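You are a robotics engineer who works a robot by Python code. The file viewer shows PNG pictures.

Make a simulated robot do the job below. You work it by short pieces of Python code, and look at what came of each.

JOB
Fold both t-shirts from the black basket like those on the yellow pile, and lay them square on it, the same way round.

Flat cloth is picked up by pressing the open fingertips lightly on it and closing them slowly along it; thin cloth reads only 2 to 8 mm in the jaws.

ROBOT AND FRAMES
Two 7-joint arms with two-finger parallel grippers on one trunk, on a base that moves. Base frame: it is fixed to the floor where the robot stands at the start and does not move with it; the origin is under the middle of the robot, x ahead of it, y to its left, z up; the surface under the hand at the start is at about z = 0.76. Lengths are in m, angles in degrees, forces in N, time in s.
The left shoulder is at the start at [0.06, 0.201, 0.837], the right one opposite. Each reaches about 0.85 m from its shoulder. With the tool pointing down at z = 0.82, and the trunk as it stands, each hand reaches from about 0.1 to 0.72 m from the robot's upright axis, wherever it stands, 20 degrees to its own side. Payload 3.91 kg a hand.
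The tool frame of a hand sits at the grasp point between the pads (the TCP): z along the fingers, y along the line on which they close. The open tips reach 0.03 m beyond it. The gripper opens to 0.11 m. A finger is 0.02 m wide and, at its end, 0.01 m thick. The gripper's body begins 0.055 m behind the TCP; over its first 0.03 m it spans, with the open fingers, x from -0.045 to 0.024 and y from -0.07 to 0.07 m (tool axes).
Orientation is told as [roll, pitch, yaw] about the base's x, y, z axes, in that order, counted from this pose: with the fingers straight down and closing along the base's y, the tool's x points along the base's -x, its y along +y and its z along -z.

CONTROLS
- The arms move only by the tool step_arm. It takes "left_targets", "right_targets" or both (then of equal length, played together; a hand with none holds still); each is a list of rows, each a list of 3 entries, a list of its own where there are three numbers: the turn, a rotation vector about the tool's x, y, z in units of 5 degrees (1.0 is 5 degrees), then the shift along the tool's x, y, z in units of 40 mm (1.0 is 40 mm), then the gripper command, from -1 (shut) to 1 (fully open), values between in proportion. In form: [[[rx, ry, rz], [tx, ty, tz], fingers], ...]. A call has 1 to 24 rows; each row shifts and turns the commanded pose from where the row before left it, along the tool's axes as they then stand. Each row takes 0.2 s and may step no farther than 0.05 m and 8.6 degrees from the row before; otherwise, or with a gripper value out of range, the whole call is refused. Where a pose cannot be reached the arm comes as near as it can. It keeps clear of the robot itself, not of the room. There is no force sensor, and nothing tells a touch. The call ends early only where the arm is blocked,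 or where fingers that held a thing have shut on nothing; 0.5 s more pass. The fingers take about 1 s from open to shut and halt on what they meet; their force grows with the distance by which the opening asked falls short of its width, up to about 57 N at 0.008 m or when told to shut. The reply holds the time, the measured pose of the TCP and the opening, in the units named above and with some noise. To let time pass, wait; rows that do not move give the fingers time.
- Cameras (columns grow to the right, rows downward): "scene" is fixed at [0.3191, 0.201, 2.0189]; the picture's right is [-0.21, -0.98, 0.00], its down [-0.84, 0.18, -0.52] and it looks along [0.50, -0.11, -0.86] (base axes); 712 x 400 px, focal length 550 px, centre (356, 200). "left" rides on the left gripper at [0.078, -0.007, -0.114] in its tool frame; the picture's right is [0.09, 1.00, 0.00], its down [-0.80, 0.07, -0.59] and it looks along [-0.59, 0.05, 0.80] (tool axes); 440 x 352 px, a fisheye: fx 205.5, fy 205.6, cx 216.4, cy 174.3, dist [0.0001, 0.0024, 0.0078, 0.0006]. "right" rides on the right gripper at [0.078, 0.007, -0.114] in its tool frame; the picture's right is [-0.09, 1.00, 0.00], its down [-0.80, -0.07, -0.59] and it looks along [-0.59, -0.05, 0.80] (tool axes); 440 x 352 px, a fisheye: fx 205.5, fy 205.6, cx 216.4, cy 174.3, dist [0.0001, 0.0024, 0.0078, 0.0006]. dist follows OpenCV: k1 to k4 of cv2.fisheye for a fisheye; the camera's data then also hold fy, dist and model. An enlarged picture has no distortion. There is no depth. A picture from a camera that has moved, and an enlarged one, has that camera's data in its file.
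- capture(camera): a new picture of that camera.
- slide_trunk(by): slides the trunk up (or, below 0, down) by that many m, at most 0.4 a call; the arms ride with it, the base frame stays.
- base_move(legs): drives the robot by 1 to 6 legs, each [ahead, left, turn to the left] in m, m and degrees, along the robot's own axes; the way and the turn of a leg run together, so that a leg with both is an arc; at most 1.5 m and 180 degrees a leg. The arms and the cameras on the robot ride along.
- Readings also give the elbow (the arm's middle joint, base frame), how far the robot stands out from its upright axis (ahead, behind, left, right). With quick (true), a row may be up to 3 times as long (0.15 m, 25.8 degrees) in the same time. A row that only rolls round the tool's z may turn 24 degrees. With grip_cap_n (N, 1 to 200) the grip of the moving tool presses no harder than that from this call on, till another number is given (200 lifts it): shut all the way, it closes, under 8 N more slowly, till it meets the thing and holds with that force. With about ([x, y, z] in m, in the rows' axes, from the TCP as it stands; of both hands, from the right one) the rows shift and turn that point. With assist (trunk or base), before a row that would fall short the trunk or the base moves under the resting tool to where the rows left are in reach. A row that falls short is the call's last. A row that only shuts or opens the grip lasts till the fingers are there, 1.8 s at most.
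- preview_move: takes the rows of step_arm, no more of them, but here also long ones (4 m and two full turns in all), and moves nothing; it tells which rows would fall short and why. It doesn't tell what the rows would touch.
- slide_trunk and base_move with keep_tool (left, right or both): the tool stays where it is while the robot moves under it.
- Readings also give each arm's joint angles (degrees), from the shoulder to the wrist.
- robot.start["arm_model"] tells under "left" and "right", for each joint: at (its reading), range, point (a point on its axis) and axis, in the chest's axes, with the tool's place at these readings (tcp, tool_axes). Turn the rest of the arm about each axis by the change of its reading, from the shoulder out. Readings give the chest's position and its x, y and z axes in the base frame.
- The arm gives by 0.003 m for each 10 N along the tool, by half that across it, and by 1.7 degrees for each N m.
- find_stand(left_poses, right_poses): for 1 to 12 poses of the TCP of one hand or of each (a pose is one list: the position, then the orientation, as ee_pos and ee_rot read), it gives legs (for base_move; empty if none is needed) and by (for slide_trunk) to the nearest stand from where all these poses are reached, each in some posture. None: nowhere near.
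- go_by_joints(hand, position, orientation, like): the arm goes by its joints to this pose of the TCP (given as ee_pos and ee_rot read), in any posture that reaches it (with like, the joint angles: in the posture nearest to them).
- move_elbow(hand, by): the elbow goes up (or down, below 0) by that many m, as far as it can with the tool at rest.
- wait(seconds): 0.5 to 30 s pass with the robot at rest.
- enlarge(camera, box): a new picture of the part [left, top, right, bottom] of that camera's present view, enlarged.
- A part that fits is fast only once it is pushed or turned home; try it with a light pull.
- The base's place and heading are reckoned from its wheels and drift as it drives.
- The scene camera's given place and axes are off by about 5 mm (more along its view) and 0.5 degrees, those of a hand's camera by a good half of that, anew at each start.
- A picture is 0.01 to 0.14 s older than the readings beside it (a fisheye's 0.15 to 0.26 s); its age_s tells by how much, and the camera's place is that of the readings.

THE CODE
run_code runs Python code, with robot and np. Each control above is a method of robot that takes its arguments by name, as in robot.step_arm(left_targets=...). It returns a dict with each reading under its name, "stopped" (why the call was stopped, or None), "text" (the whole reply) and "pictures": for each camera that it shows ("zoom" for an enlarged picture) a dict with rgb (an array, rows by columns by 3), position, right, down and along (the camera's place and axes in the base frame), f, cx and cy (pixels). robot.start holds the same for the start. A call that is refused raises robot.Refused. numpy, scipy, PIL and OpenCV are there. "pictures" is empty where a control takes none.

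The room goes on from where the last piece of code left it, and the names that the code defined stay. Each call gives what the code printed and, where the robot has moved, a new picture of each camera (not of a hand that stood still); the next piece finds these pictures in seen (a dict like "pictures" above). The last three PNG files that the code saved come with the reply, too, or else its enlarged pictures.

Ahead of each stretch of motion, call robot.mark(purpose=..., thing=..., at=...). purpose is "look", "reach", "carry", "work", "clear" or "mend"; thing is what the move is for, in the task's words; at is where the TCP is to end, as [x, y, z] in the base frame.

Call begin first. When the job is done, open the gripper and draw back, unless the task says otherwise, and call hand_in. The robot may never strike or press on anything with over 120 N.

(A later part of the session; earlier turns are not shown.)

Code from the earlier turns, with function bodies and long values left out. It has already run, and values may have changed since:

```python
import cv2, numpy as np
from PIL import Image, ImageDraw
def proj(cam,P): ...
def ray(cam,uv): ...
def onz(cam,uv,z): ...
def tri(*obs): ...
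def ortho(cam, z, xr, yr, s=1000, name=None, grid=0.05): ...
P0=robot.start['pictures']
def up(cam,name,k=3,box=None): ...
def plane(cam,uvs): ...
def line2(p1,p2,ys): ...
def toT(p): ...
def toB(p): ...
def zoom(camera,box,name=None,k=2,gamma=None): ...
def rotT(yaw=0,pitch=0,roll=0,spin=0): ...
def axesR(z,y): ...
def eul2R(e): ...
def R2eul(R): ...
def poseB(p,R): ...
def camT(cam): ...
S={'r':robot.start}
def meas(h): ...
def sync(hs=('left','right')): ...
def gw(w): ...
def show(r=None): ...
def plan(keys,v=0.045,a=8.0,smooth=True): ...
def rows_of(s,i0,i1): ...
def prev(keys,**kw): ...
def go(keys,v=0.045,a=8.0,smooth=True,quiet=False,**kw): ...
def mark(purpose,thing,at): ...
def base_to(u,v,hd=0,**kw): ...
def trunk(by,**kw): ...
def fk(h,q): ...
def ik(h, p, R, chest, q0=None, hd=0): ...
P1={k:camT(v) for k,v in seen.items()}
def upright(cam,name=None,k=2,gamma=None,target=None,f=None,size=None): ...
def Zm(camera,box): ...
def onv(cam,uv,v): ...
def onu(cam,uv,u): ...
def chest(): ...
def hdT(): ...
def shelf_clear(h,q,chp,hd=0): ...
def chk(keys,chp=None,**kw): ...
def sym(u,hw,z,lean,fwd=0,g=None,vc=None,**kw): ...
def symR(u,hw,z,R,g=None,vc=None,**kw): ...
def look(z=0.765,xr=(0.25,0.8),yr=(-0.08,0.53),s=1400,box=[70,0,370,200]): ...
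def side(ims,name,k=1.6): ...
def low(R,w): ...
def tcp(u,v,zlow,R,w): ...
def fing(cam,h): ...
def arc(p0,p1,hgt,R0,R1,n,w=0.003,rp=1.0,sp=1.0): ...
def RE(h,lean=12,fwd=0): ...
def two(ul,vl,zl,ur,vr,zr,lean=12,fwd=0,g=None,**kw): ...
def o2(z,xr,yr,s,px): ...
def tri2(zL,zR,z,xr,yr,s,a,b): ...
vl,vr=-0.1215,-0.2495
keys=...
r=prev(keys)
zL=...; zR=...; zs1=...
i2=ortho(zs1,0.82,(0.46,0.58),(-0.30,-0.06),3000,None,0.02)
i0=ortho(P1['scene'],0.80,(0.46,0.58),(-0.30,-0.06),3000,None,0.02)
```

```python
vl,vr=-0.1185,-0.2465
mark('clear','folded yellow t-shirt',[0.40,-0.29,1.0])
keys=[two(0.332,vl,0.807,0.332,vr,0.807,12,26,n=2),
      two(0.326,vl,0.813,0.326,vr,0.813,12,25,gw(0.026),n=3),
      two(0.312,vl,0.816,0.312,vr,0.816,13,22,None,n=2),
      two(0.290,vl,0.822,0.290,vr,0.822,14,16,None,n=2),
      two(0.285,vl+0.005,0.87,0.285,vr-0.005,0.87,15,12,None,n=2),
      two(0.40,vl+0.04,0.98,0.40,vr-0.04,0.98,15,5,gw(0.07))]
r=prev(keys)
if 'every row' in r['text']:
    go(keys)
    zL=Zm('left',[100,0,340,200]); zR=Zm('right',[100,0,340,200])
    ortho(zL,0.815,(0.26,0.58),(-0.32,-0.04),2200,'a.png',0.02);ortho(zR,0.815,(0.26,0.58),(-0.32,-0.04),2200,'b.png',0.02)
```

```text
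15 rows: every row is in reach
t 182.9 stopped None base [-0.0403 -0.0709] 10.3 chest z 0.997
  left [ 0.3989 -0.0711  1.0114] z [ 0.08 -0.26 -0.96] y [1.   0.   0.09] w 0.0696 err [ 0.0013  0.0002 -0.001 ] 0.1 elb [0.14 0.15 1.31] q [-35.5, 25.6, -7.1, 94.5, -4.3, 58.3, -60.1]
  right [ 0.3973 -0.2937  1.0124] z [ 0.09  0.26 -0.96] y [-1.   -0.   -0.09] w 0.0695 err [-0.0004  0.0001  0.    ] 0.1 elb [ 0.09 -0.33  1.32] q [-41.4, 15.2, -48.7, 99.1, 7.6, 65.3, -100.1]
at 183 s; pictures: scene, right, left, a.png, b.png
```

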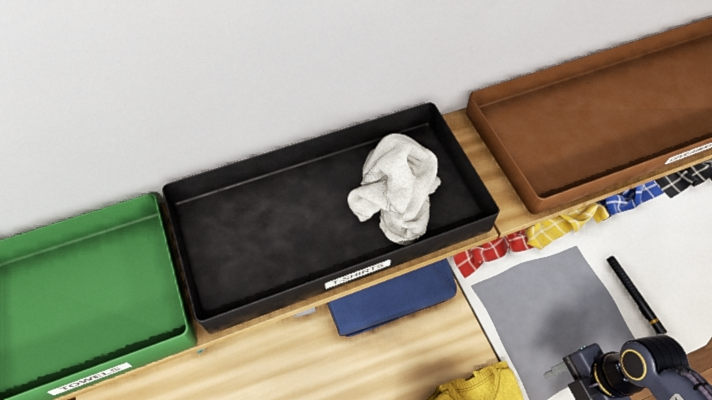

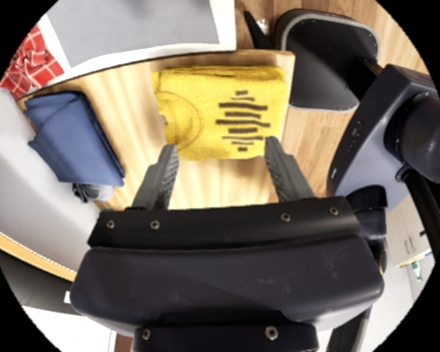

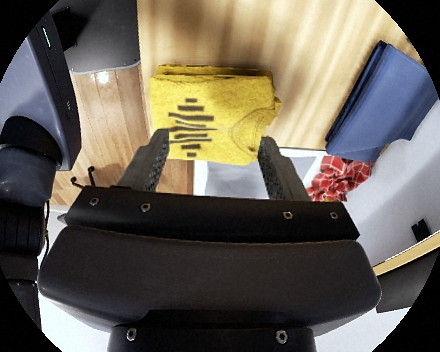

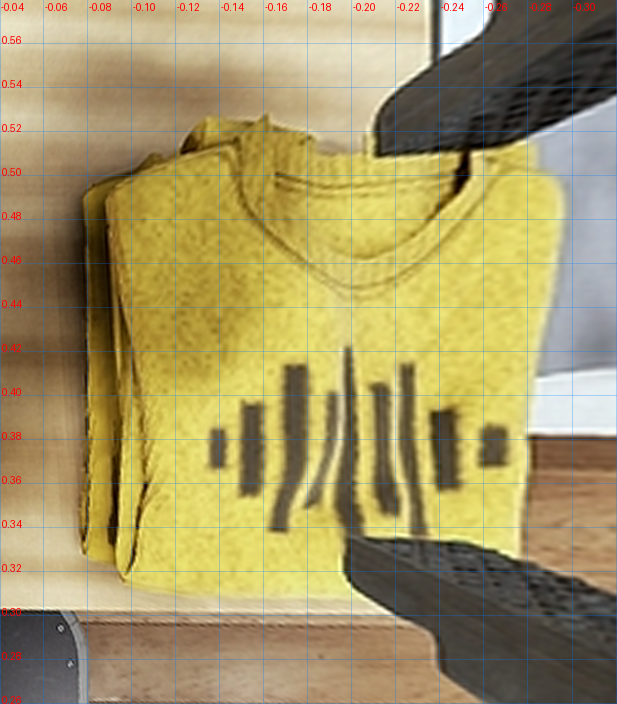

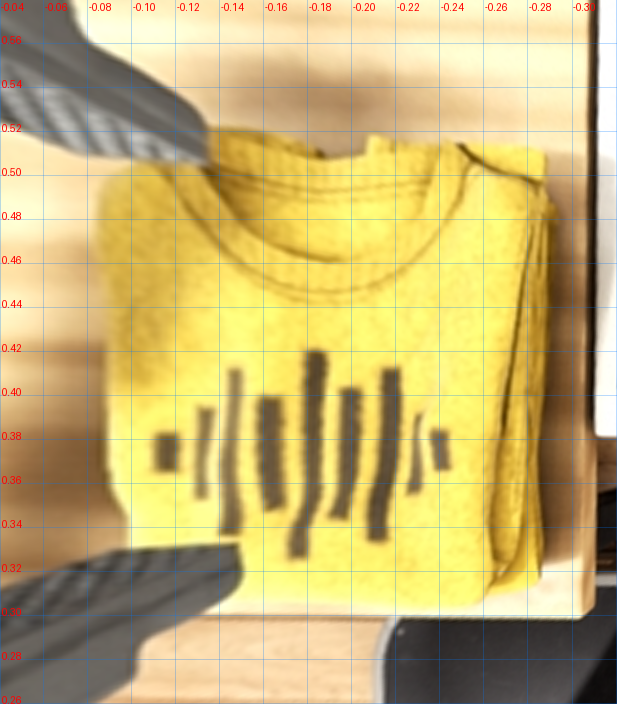

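```python
ZY=zL,zR
zw=Zm('scene',[335,125,455,250]); 
mark('reach','white t-shirt in the black basket',[0.76,-0.10,1.26])
trunk(0.14)
go([dict(left=([0.38,0.12,1.27],rotT(yaw=-60,pitch=35),None),right=([0.42,-0.26,1.28],rotT(pitch=20),gw(0.06)))])
x,y,h=S['r']['robot x, y, heading']; b=toT([x,y,0])
S['r']=robot.base_move(legs=[[0.02,0.13,0.0],[0.12,0.01,0.0]]); sync(); print(S['r']['stopped'])
go([dict(right=([0.75,-0.11,1.27],rotT(pitch=24),gw(0.06)))])
zr1=Zm('right',[130,40,320,220]); 
up(zr1,'a.png',2.2); Image.fromarray((255*(zw['rgb']/255.)**2.5).astype(np.uint8)).resize((1424,800),Image.BICUBIC).save('b.png')
```

```text
t 188.9 stopped None base [-0.0403 -0.0709] 10.3 chest z 1.1376
  left [0.3788 0.1195 1.2717] z [ 0.29 -0.5  -0.82] y [0.87 0.5  0.  ] w 0.0696 err [-0.0012 -0.0005  0.0017] 0.2 elb [0.01 0.25 1.45] q [-21.6, -2.3, -17.8, 96.2, 9.6, 68.7, -61.7]
  right [ 0.4194 -0.2591  1.2805] z [ 0.34  0.   -0.94] y [-0.  1.  0.] w 0.0605 err [-0.0006  0.0009  0.0005] 0.2 elb [ 0.04 -0.31  1.47] q [-77.4, 14.9, -69.1, 87.6, -9.0, 70.3, 9.3]
None
t 192.8 stopped None base [0.101  0.0654] 10.3 chest z 1.1376
  left [0.5223 0.2583 1.2713] z [ 0.29 -0.5  -0.82] y [0.87 0.5  0.  ] w 0.0696 err [-0.0005  0.0004  0.0001] 0.1 elb [0.15 0.39 1.45] q [-21.6, -2.4, -17.8, 96.3, 9.6, 68.6, -61.7]
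  right [ 0.7501 -0.1094  1.2702] z [ 0.4   0.   -0.92] y [0. 1. 0.] w 0.0605 err [0.0001 0.0006 0.0002] 0.4 elb [ 0.36 -0.09  1.41] q [-34.9, 44.3, -50.4, 47.0, 14.1, 75.0, -3.1]
at 193 s; pictures: scene, right, left, a.png, b.png
```

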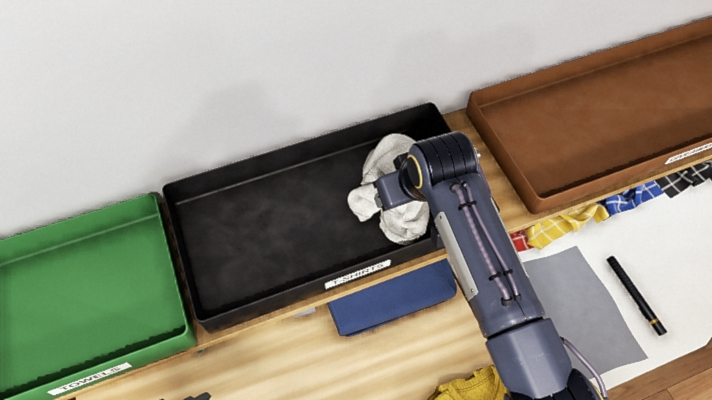

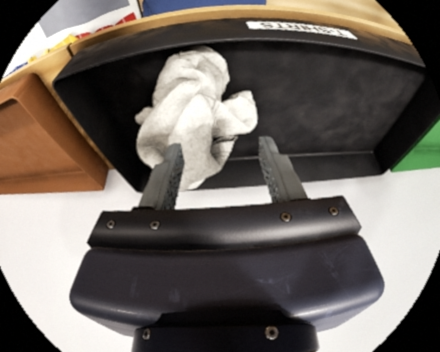

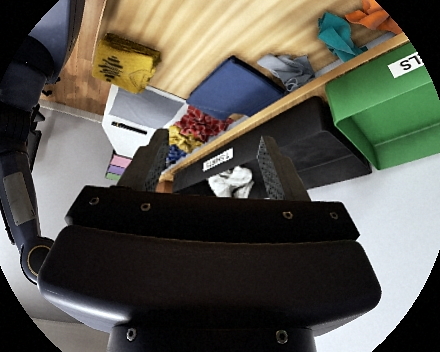

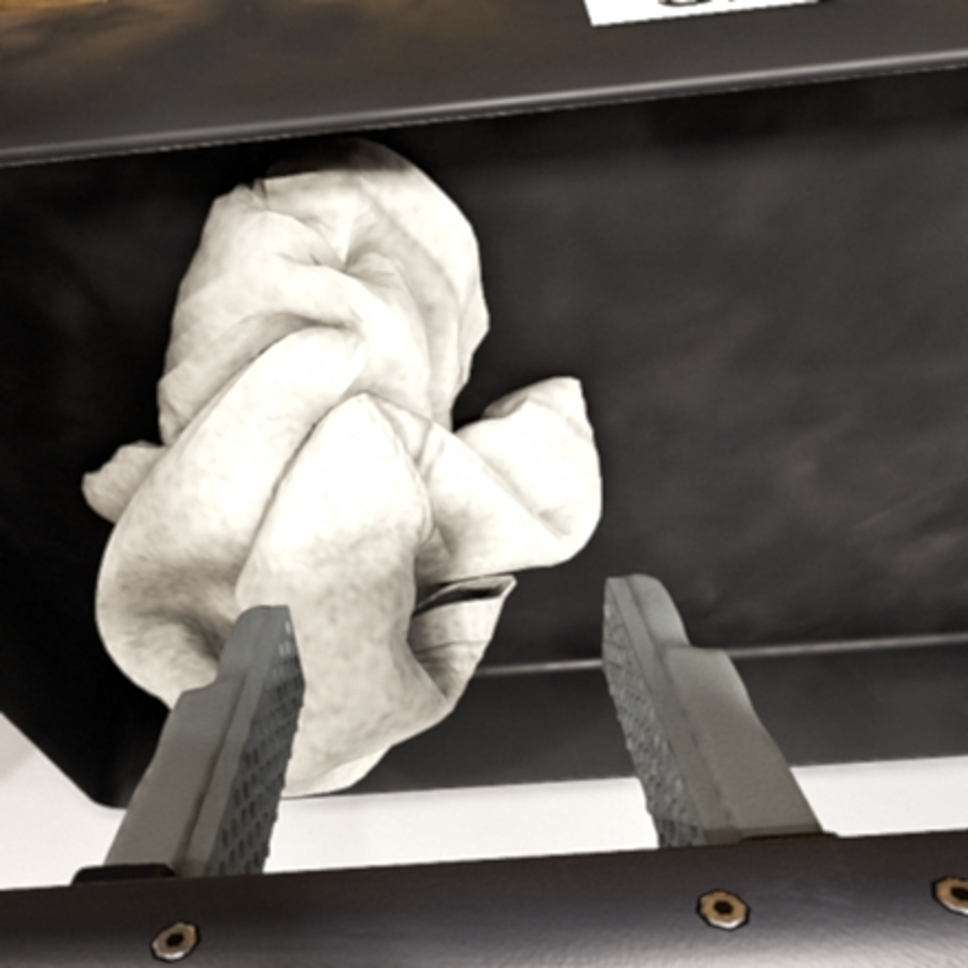

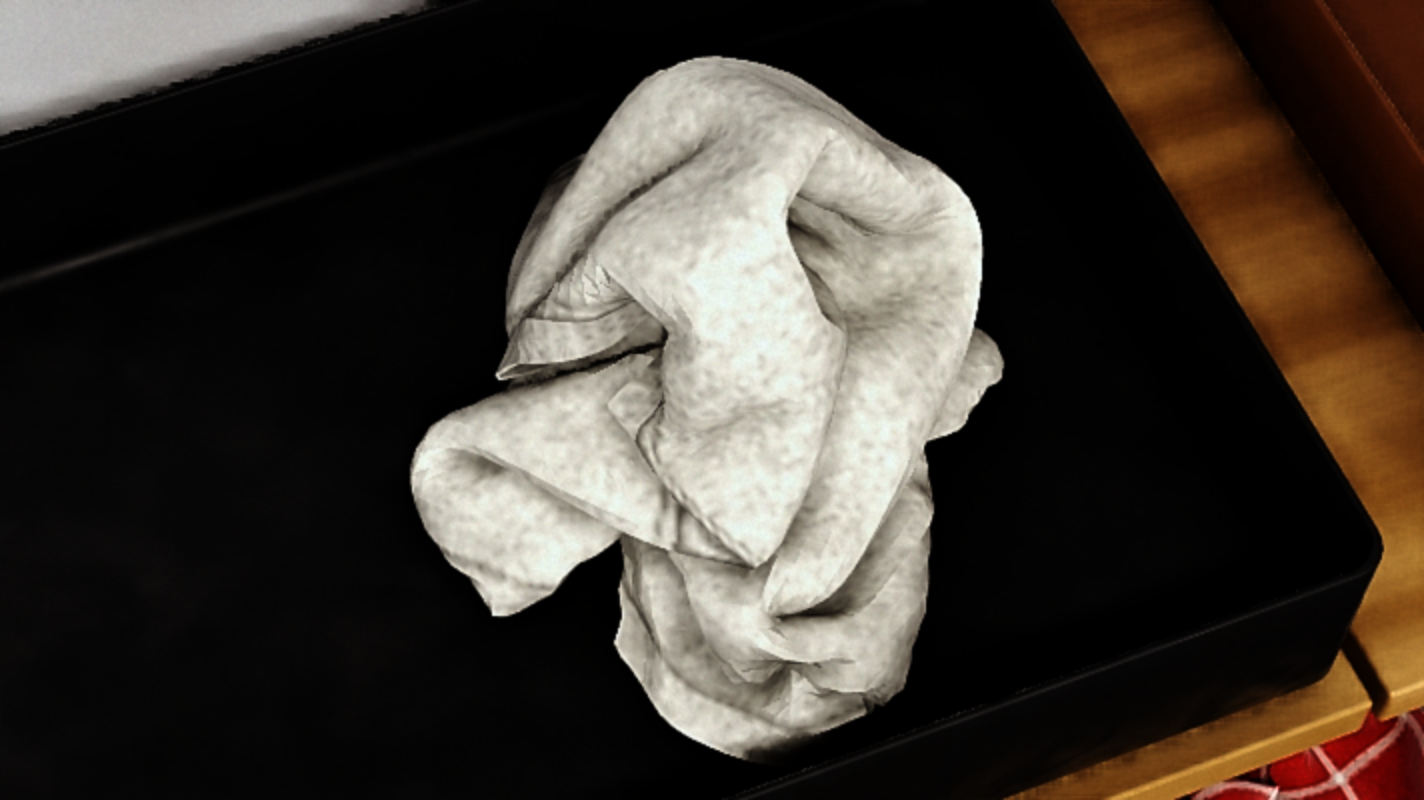

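```python
zr2=Zm('right',[160,45,240,115]); v=upright(zr2,'a.png',k=2.2,gamma=3)
zl2=Zm('left',[200,160,262,205]); v2=upright(zl2,'b.png',k=2,gamma=1.6)
print(tri((zr1,(489/2.2,325/2.2)),(zw,(615/2,641/2))),tri((zr1,(580/2.2,380/2.2)),(zw,(497/2,615/2))),tri((zr1,(514/2.2,577/2.2)),(zw,(497/2,377/2))))
print(tri((zr1,(258/2.2,182/2.2)),(zw,(866/2,712/2))))
```

```text
(array([ 0.7876, -0.0889,  1.1116]), [0.0001943408880585425, 0.0001943408880586689]) (array([ 0.808, -0.06 ,  1.114]), [0.000532045000009999, 0.0005320450000099363]) (array([ 0.8657, -0.0839,  1.1453]), [9.53854296322565e-05, 9.538542963214786e-05])
(array([ 0.7396, -0.1472,  1.1117]), [0.001514890763716289, 0.0015148907637163118])
at 193 s; pictures: a.png, b.png
```

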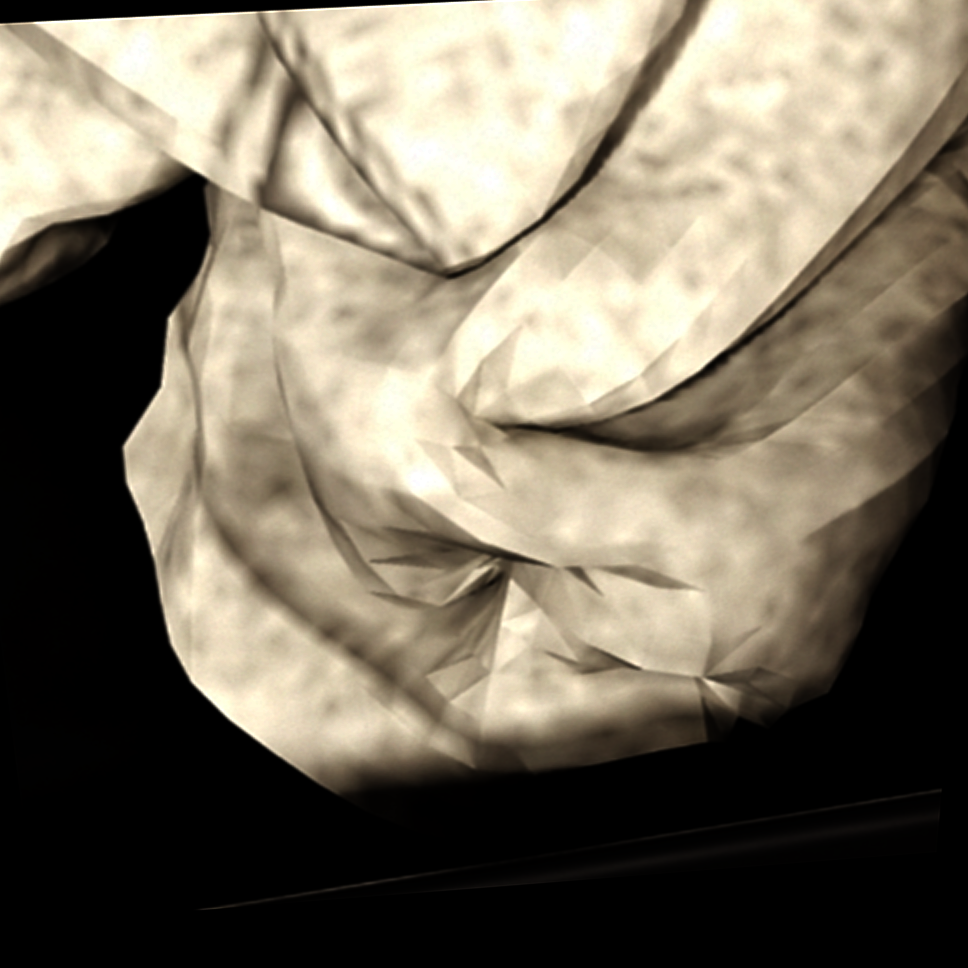

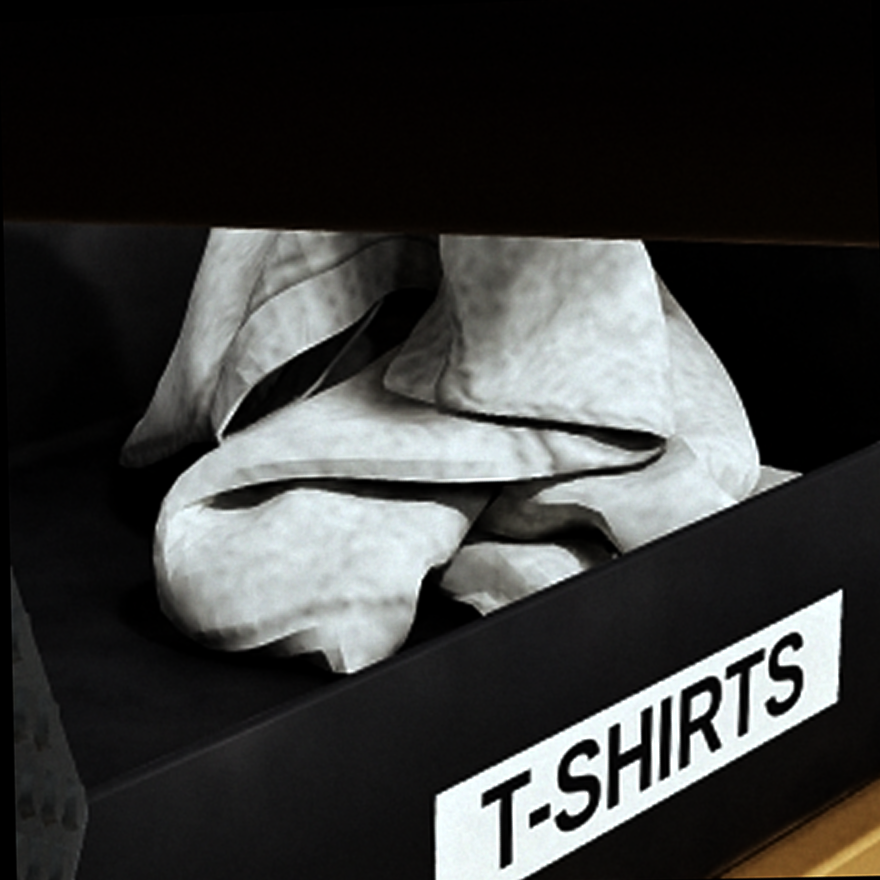

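```python
Rg=rotT(pitch=13)
pg=tcp(0.773,-0.097,1.1085,Rg,0.045)
mark('reach','hem of the white t-shirt',pg)
go([dict(right=(pg+[-0.003,0,0.05],Rg,gw(0.045)),v=0.035),dict(right=(pg+[0,0,0.01],Rg,None),v=0.02),dict(right=(pg,Rg,None),v=0.005)])
zr2=zoom('right',[150,90,290,210],'a.png',1.6,2)
```

```text
t 194.7 stopped None base [0.101  0.0654] 10.3 chest z 1.1378
  left [0.5222 0.2585 1.2713] z [ 0.29 -0.5  -0.82] y [0.87 0.5  0.  ] w 0.0696 err [-0.0006  0.0006  0.0001] 0.1 elb [0.15 0.39 1.45] q [-21.6, -2.4, -17.8, 96.3, 9.6, 68.6, -61.7]
  right [ 0.7661 -0.0964  1.1415] z [ 0.23 -0.   -0.97] y [ 0.  1. -0.] w 0.0445 err [-0.0006  0.0006  0.0015] 0.3 elb [ 0.41 -0.08  1.36] q [-29.0, 55.3, -47.7, 49.1, 18.2, 72.5, -3.9]
at 195 s; pictures: scene, right, a.png
```

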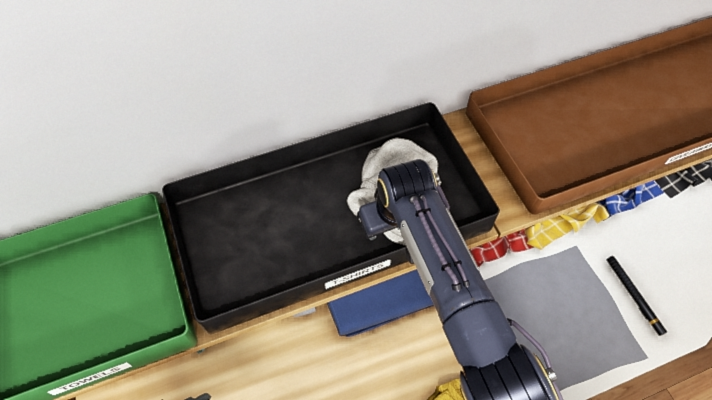

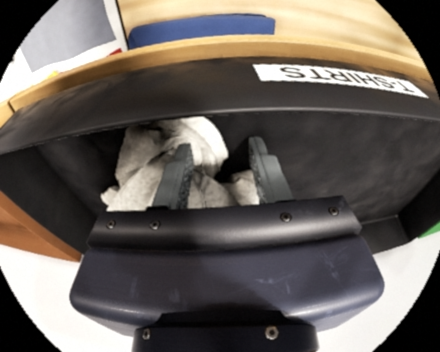

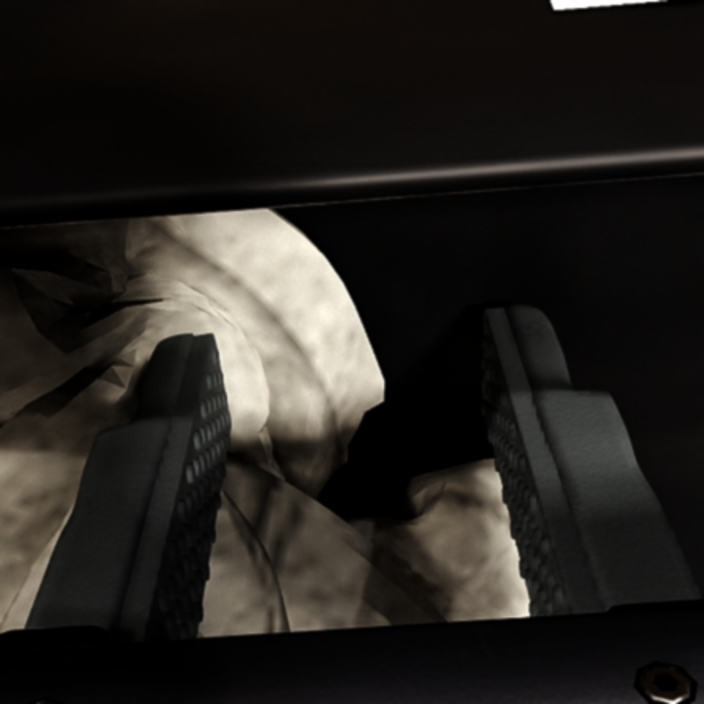

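```python
go([dict(right=(pg,Rg,gw(0.038)),n=1),dict(right=(pg+[0,-0.008,0],None,-1),n=5),dict(right=(None,None,-1),n=2)],smooth=False)
zr2=zoom('right',[150,90,290,210],'a.png',1.4,2)
```

```text
t 197.2 stopped None base [0.101  0.0654] 10.3 chest z 1.1378
  left [0.5222 0.2585 1.2712] z [ 0.29 -0.5  -0.82] y [0.87 0.5  0.  ] w 0.0696 err [-0.0006  0.0006  0.    ] 0.1 elb [0.15 0.39 1.45] q [-21.6, -2.3, -17.8, 96.2, 9.6, 68.6, -61.8]
  right [ 0.7663 -0.1046  1.1411] z [ 0.23 -0.   -0.97] y [ 0.  1. -0.] w 0.0014 err [-0.0004  0.0004  0.0011] 0.2 elb [ 0.41 -0.08  1.36] q [-28.2, 55.0, -47.5, 49.0, 18.1, 72.6, -4.7]
at 197 s; pictures: scene, right, a.png
```

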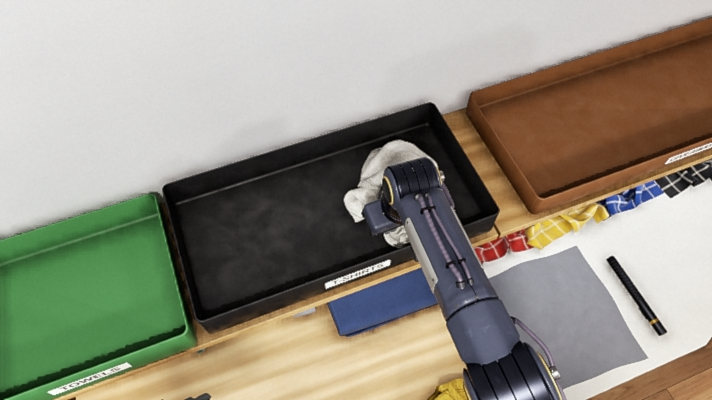

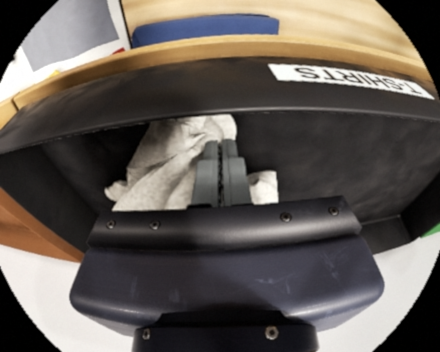

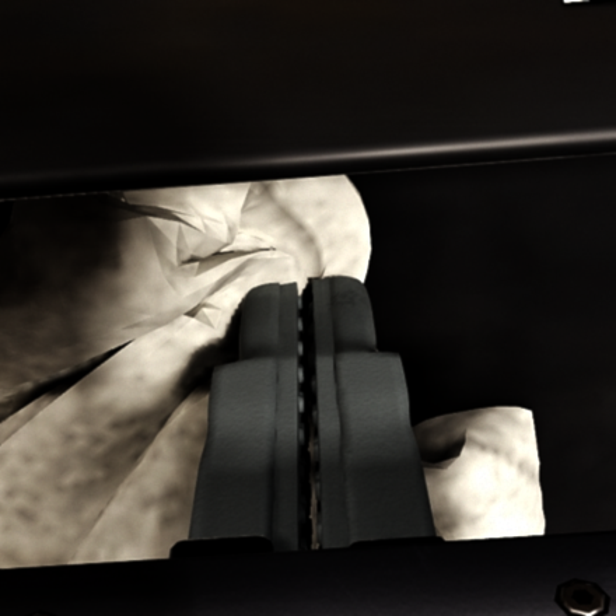

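```python
mark('carry','white t-shirt',[0.52,0.0,1.45])
go([dict(right=([0.768,-0.103,1.20],rotT(pitch=17),None),v=0.018)])
zr2=zoom('right',[150,50,290,190],'a.png',1.6,2)
```

```text
t 198.4 stopped None base [0.101  0.0654] 10.3 chest z 1.1377
  left [0.5223 0.2583 1.2713] z [ 0.29 -0.5  -0.82] y [0.87 0.5  0.  ] w 0.0696 err [-0.0005  0.0004  0.0001] 0.1 elb [0.15 0.39 1.45] q [-21.6, -2.4, -17.8, 96.2, 9.6, 68.6, -61.7]
  right [ 0.7672 -0.1031  1.2009] z [ 0.29 -0.   -0.96] y [ 0.  1. -0.] w 0.0014 err [-0.0008 -0.0001  0.0009] 0.2 elb [ 0.39 -0.09  1.38] q [-29.5, 51.7, -48.0, 44.3, 16.5, 76.5, -3.3]
at 198 s; pictures: scene, right, a.png
```

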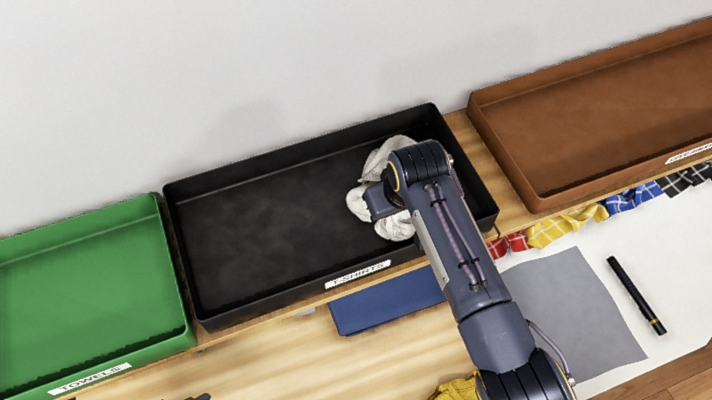

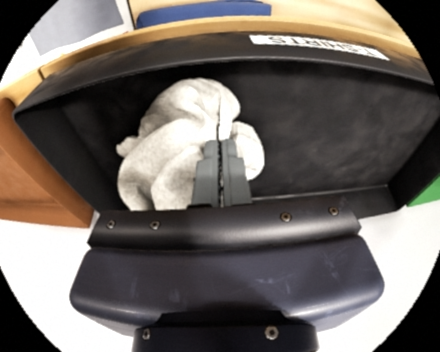

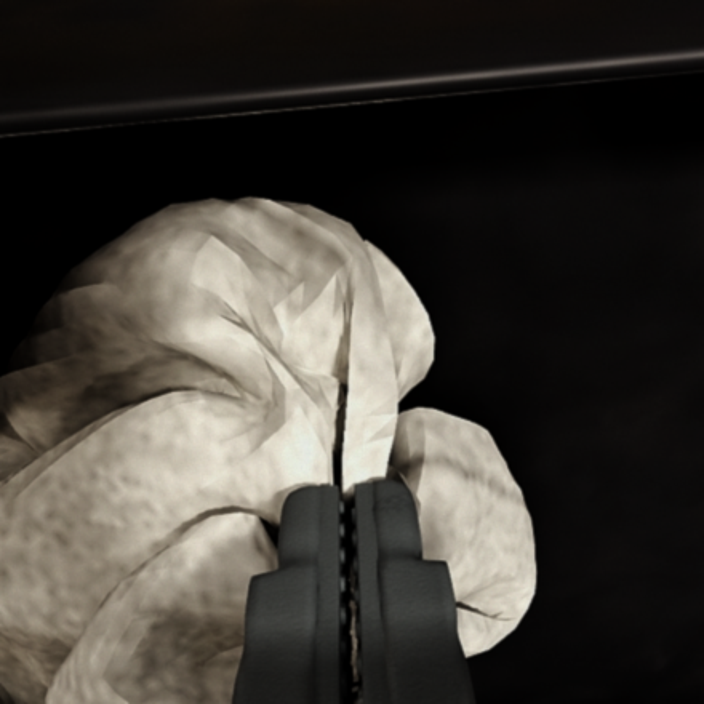

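```python
keys=[dict(right=([0.765,-0.09,1.30],rotT(pitch=27),None),left=([0.50,0.27,1.27],rotT(pitch=45,yaw=-62),None),v=0.035),
      dict(right=([0.70,-0.03,1.48],rotT(pitch=45,yaw=8),None),left=([0.46,0.29,1.26],rotT(pitch=58,yaw=-68),None),v=0.04),
      dict(right=([0.52,0.0,1.47],rotT(pitch=42,yaw=15),None),left=([0.44,0.30,1.25],rotT(pitch=62,yaw=-70),gw(0.07)),v=0.04),
      dict(right=([0.51,0.0,1.36],rotT(pitch=28,yaw=15),None),v=0.035)]
r=prev(keys)
if 'every row' in r['text']:
    go(keys)
    b1=upright(Zm('right',[130,0,310,180]),'a.png',k=2,gamma=2)
    b2=upright(Zm('left',[130,30,300,200]),'b.png',k=2,gamma=1.3)
```

```text
18 rows: every row is in reach
t 203.5 stopped None base [0.101  0.0654] 10.3 chest z 1.1372
  left [0.4392 0.3    1.2504] z [ 0.3  -0.83 -0.47] y [ 0.94  0.34 -0.  ] w 0.0696 err [-0.0008 -0.      0.0004] 0.2 elb [0.08 0.4  1.44] q [-17.5, -14.2, -37.9, 112.7, 35.7, 76.1, -101.6]
  right [ 0.5094 -0.0005  1.3607] z [ 0.46  0.12 -0.88] y [-0.25  0.97 -0.  ] w 0.0014 err [-0.0006 -0.0005  0.0007] 0.3 elb [ 0.15 -0.18  1.47] q [-98.6, 12.8, -66.9, 82.6, -13.0, 75.6, 15.7]
at 204 s; pictures: scene, right, left, a.png, b.png
```

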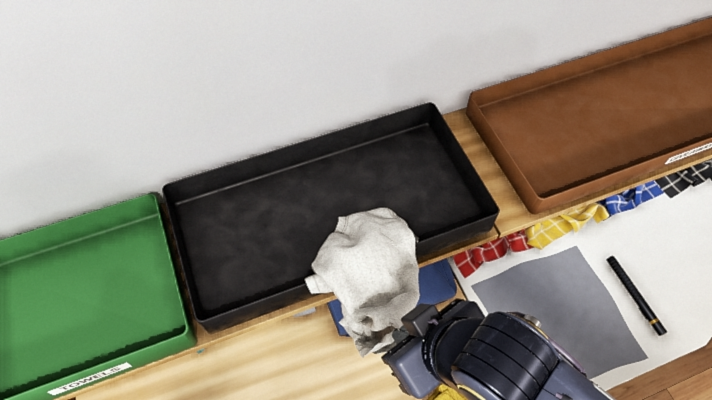

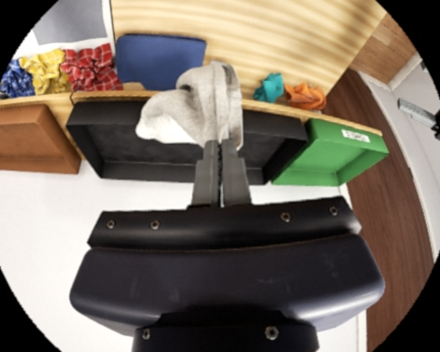

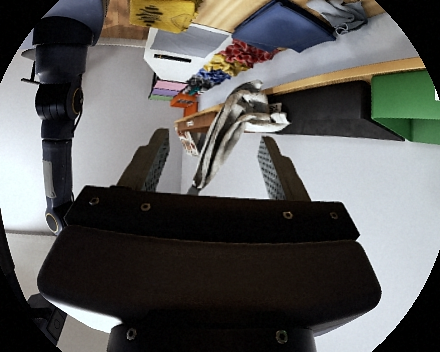

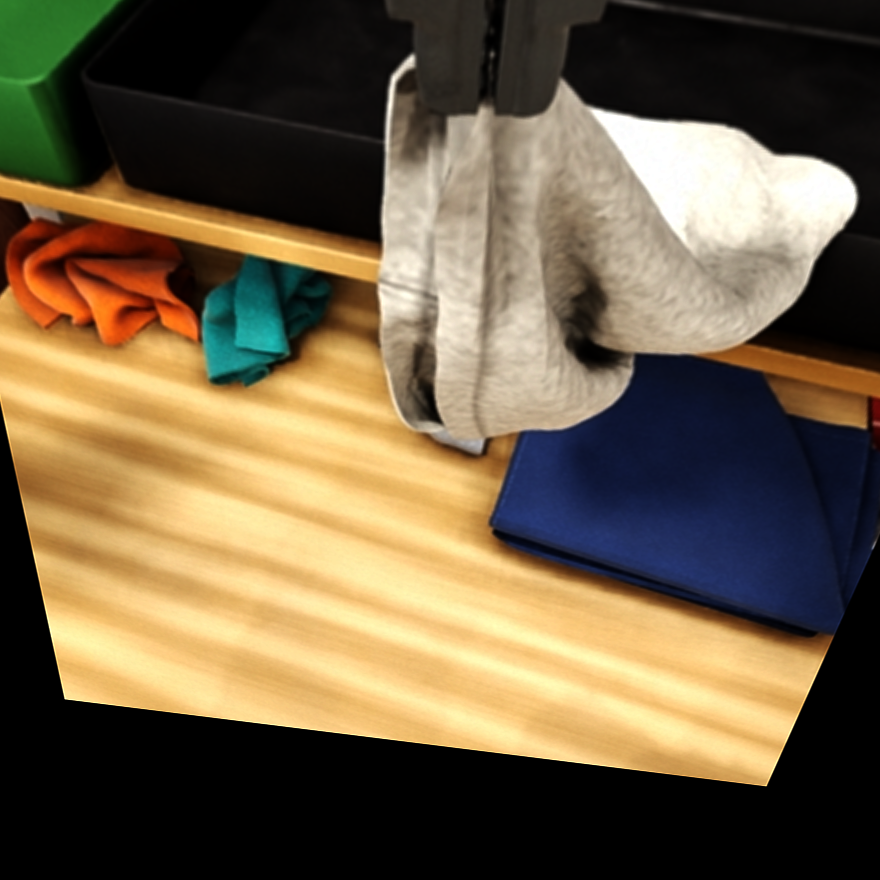

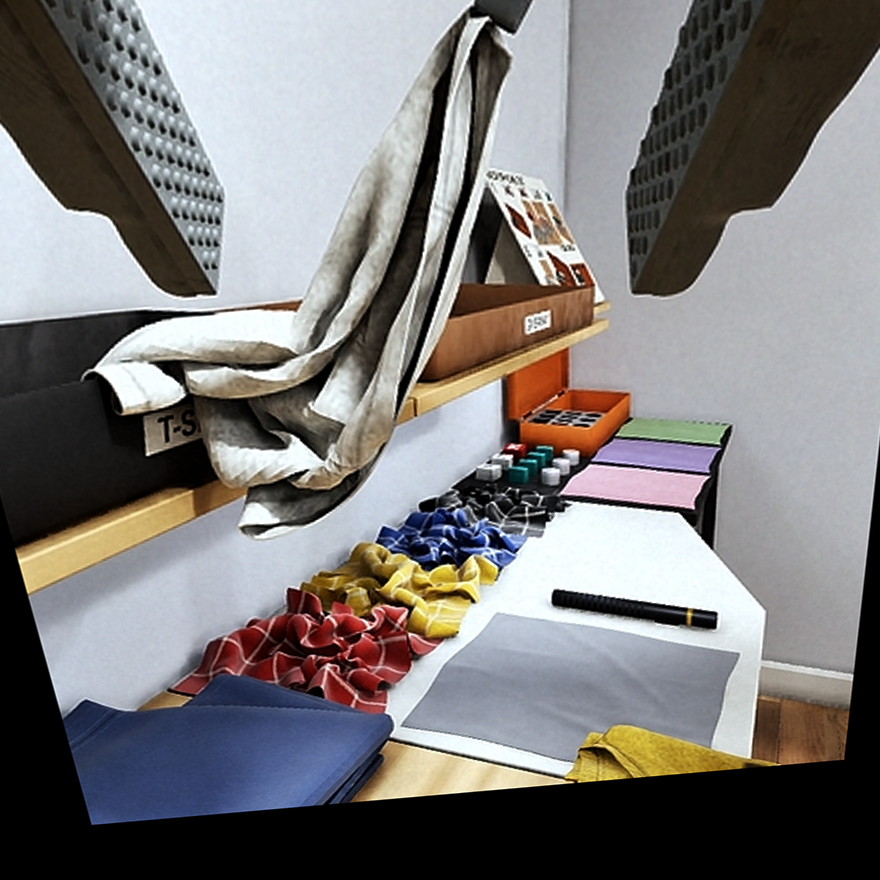

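```python
mark('carry','white t-shirt',[0.47,0.03,1.42])
keys=[dict(right=([0.50,0.01,1.57],rotT(pitch=55,yaw=15),None)),
      dict(right=([0.42,0.03,1.57],rotT(pitch=55,yaw=20),None),v=0.035)]
r=prev(keys)
if 'every row' in r['text']:
    go(keys)
    b2=upright(Zm('left',[110,30,300,200]),'b.png',k=2,gamma=1.3)
```

```text
8 rows: every row is in reach
t 206.0 stopped None base [0.101  0.0654] 10.3 chest z 1.1376
  left [0.4389 0.3    1.2506] z [ 0.3  -0.83 -0.47] y [ 0.94  0.34 -0.  ] w 0.0696 err [-0.0011  0.      0.0006] 0.1 elb [0.08 0.4  1.44] q [-17.5, -14.1, -37.9, 112.7, 35.7, 76.0, -101.7]
  right [0.4193 0.0286 1.5703] z [ 0.77  0.28 -0.57] y [-0.34  0.94 -0.  ] w 0.0013 err [-0.0007 -0.0014  0.0003] 0.1 elb [ 0.14 -0.21  1.47] q [-118.7, 7.7, -58.0, 57.9, -34.4, 87.0, 25.1]
at 206 s; pictures: scene, right, b.png
```

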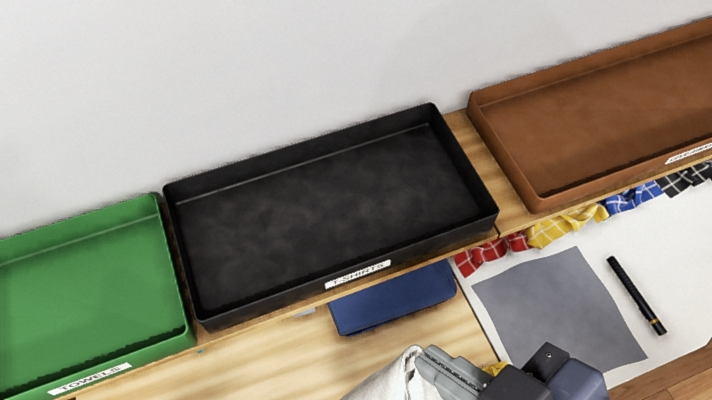

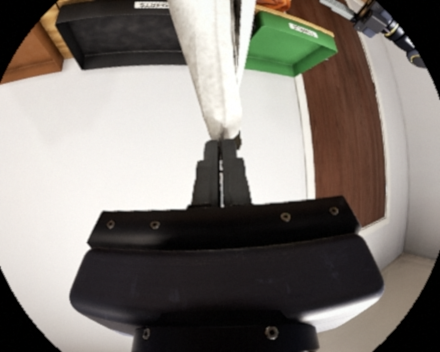

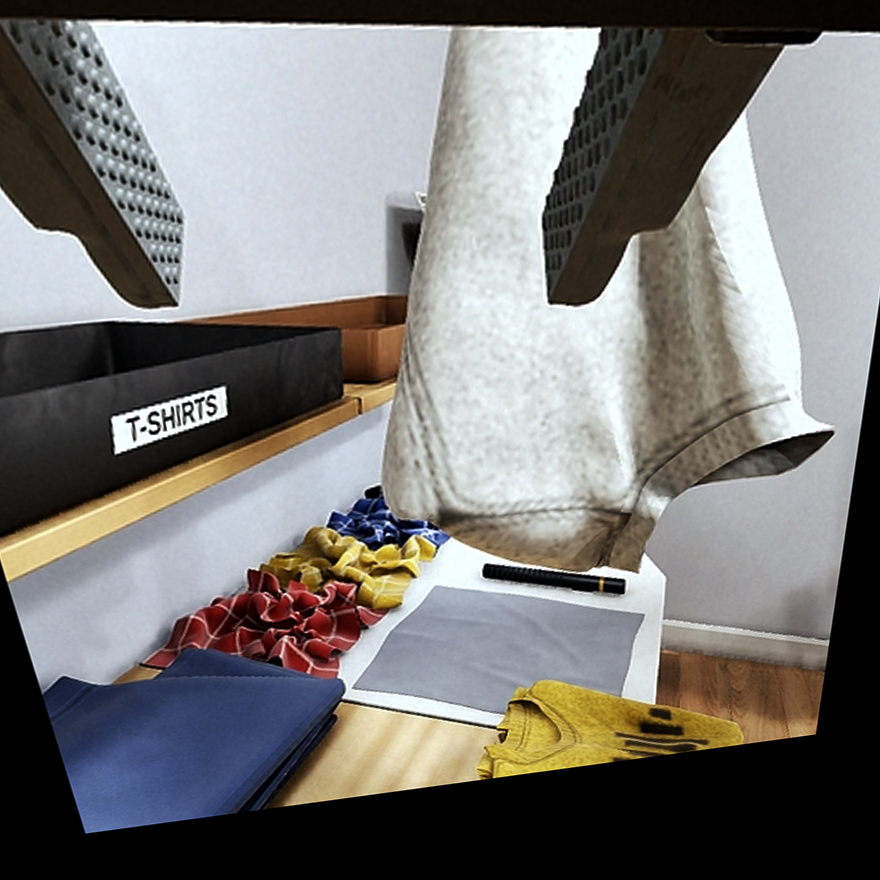

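```python
mark('carry','white t-shirt',[0.44,0.15,1.36])
base_to(0.013,0.2236)
keys=[dict(right=([0.44,0.15,1.36],rotT(pitch=22,yaw=15),None),left=([0.36,0.45,1.25],rotT(pitch=62,yaw=-72),None),v=0.035)]
go(keys)
```

```text
None
t 209.9 stopped None base [0.0153 0.2306] 10.1 chest z 1.1378
  left [0.3604 0.4498 1.2501] z [ 0.28 -0.84 -0.47] y [ 0.95  0.31 -0.  ] w 0.0696 err [ 0.0004 -0.0002  0.0001] 0.3 elb [0.01 0.56 1.44] q [-18.7, -11.7, -37.5, 112.1, 37.2, 75.8, -102.6]
  right [0.4406 0.1492 1.3595] z [ 0.36  0.1  -0.93] y [-0.26  0.97 -0.  ] w 0.0013 err [ 0.0006 -0.0008 -0.0005] 0.1 elb [0.09 0.   1.48] q [-80.5, 16.2, -55.0, 75.4, -8.6, 82.2, 9.6]
at 210 s; pictures: scene, right, left
```

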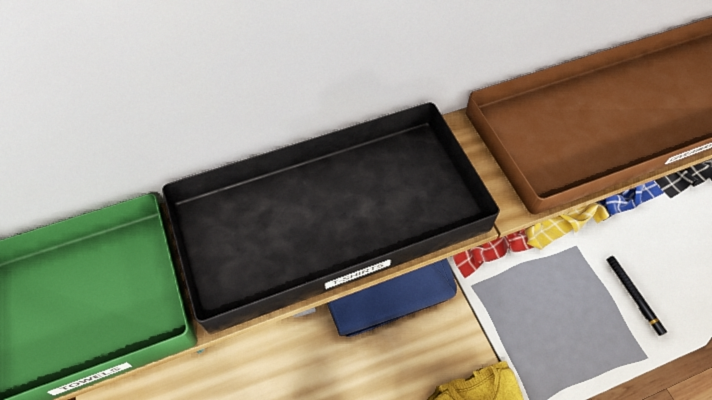

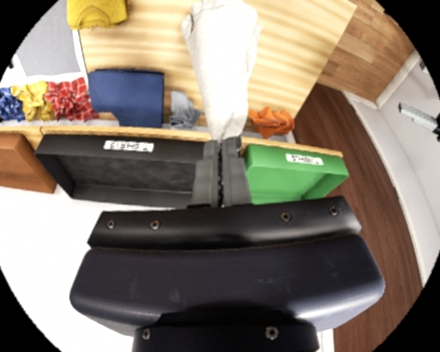

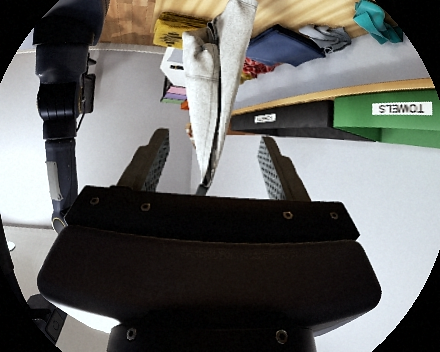

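```python
b1=upright(Zm('right',[130,0,310,180]),'a.png',k=2,gamma=2.2)
b2=upright(Zm('left',[130,30,300,200]),'b.png',k=2,gamma=1.4)
```

```text
at 212 s; pictures: a.png, b.png
```

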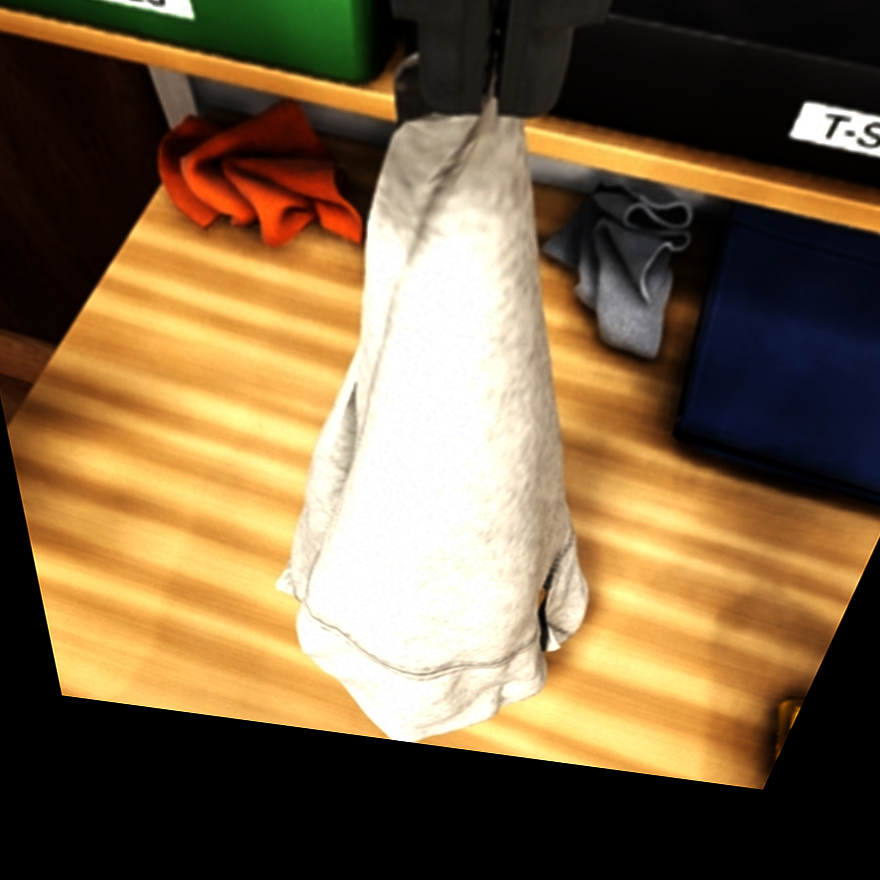

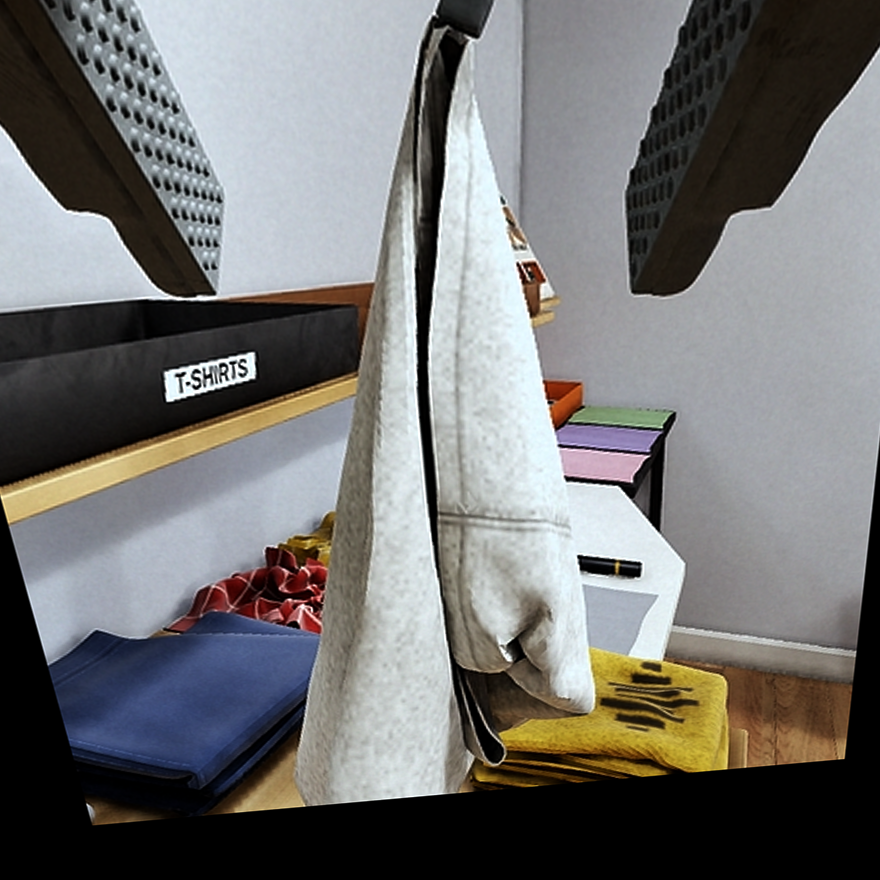

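```python
z=Zm('left',[150,0,330,60]); 
b3=upright(z,'a.png',target=[0.47,0.15,0.98],f=1000,size=(800,800),gamma=1.5)
z=Zm('left',[185,120,240,195]); b4=upright(z,'b.png',k=2,gamma=0.8)
```

```text
at 215 s; pictures: a.png, b.png
```

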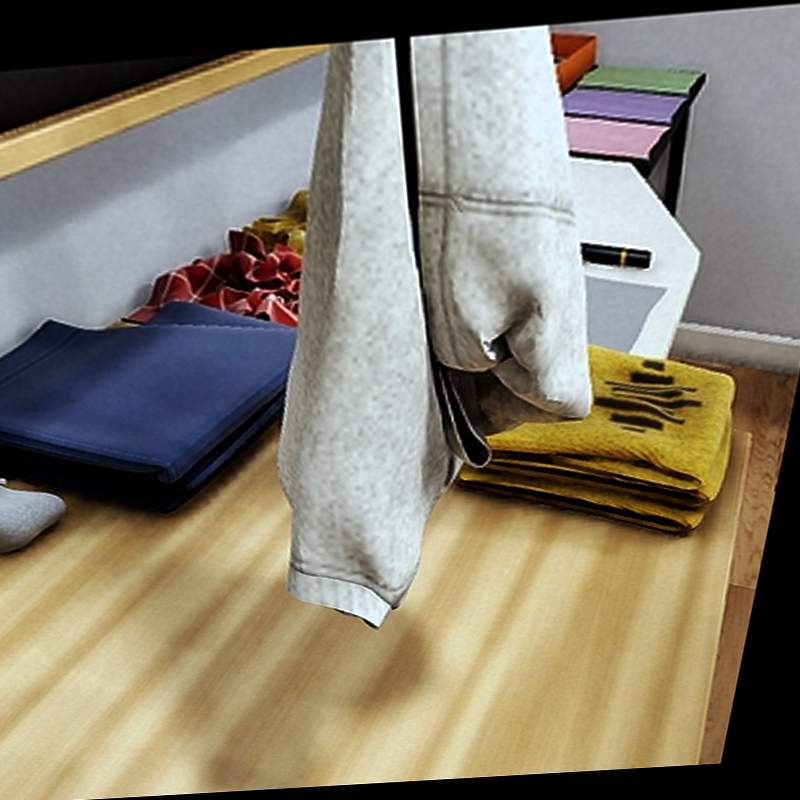

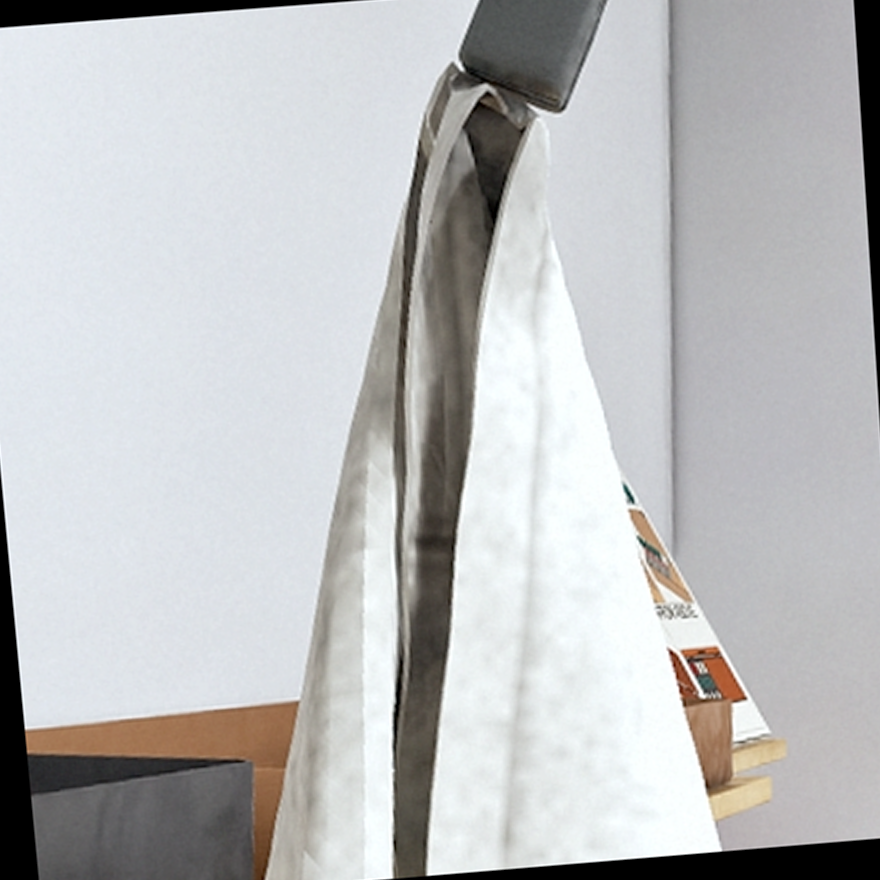

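```python
c1=upright(Zm('right',[170,0,280,80]),'a.png',k=2,gamma=3)
c2=upright(Zm('left',[170,50,250,115]),'b.png',k=2,gamma=1.3)
print(tri((b1,(298,603)),(b2,(440,515))),tri((b1,(400,672)),(b2,(570,528))))
```

```text
(array([0.4186, 0.2141, 1.1094]), [0.016773936928547586, 0.01677393692854757]) (array([0.3884, 0.1628, 1.0961]), [0.002242667686137418, 0.00224266768613735])
at 216 s; pictures: a.png, b.png
```

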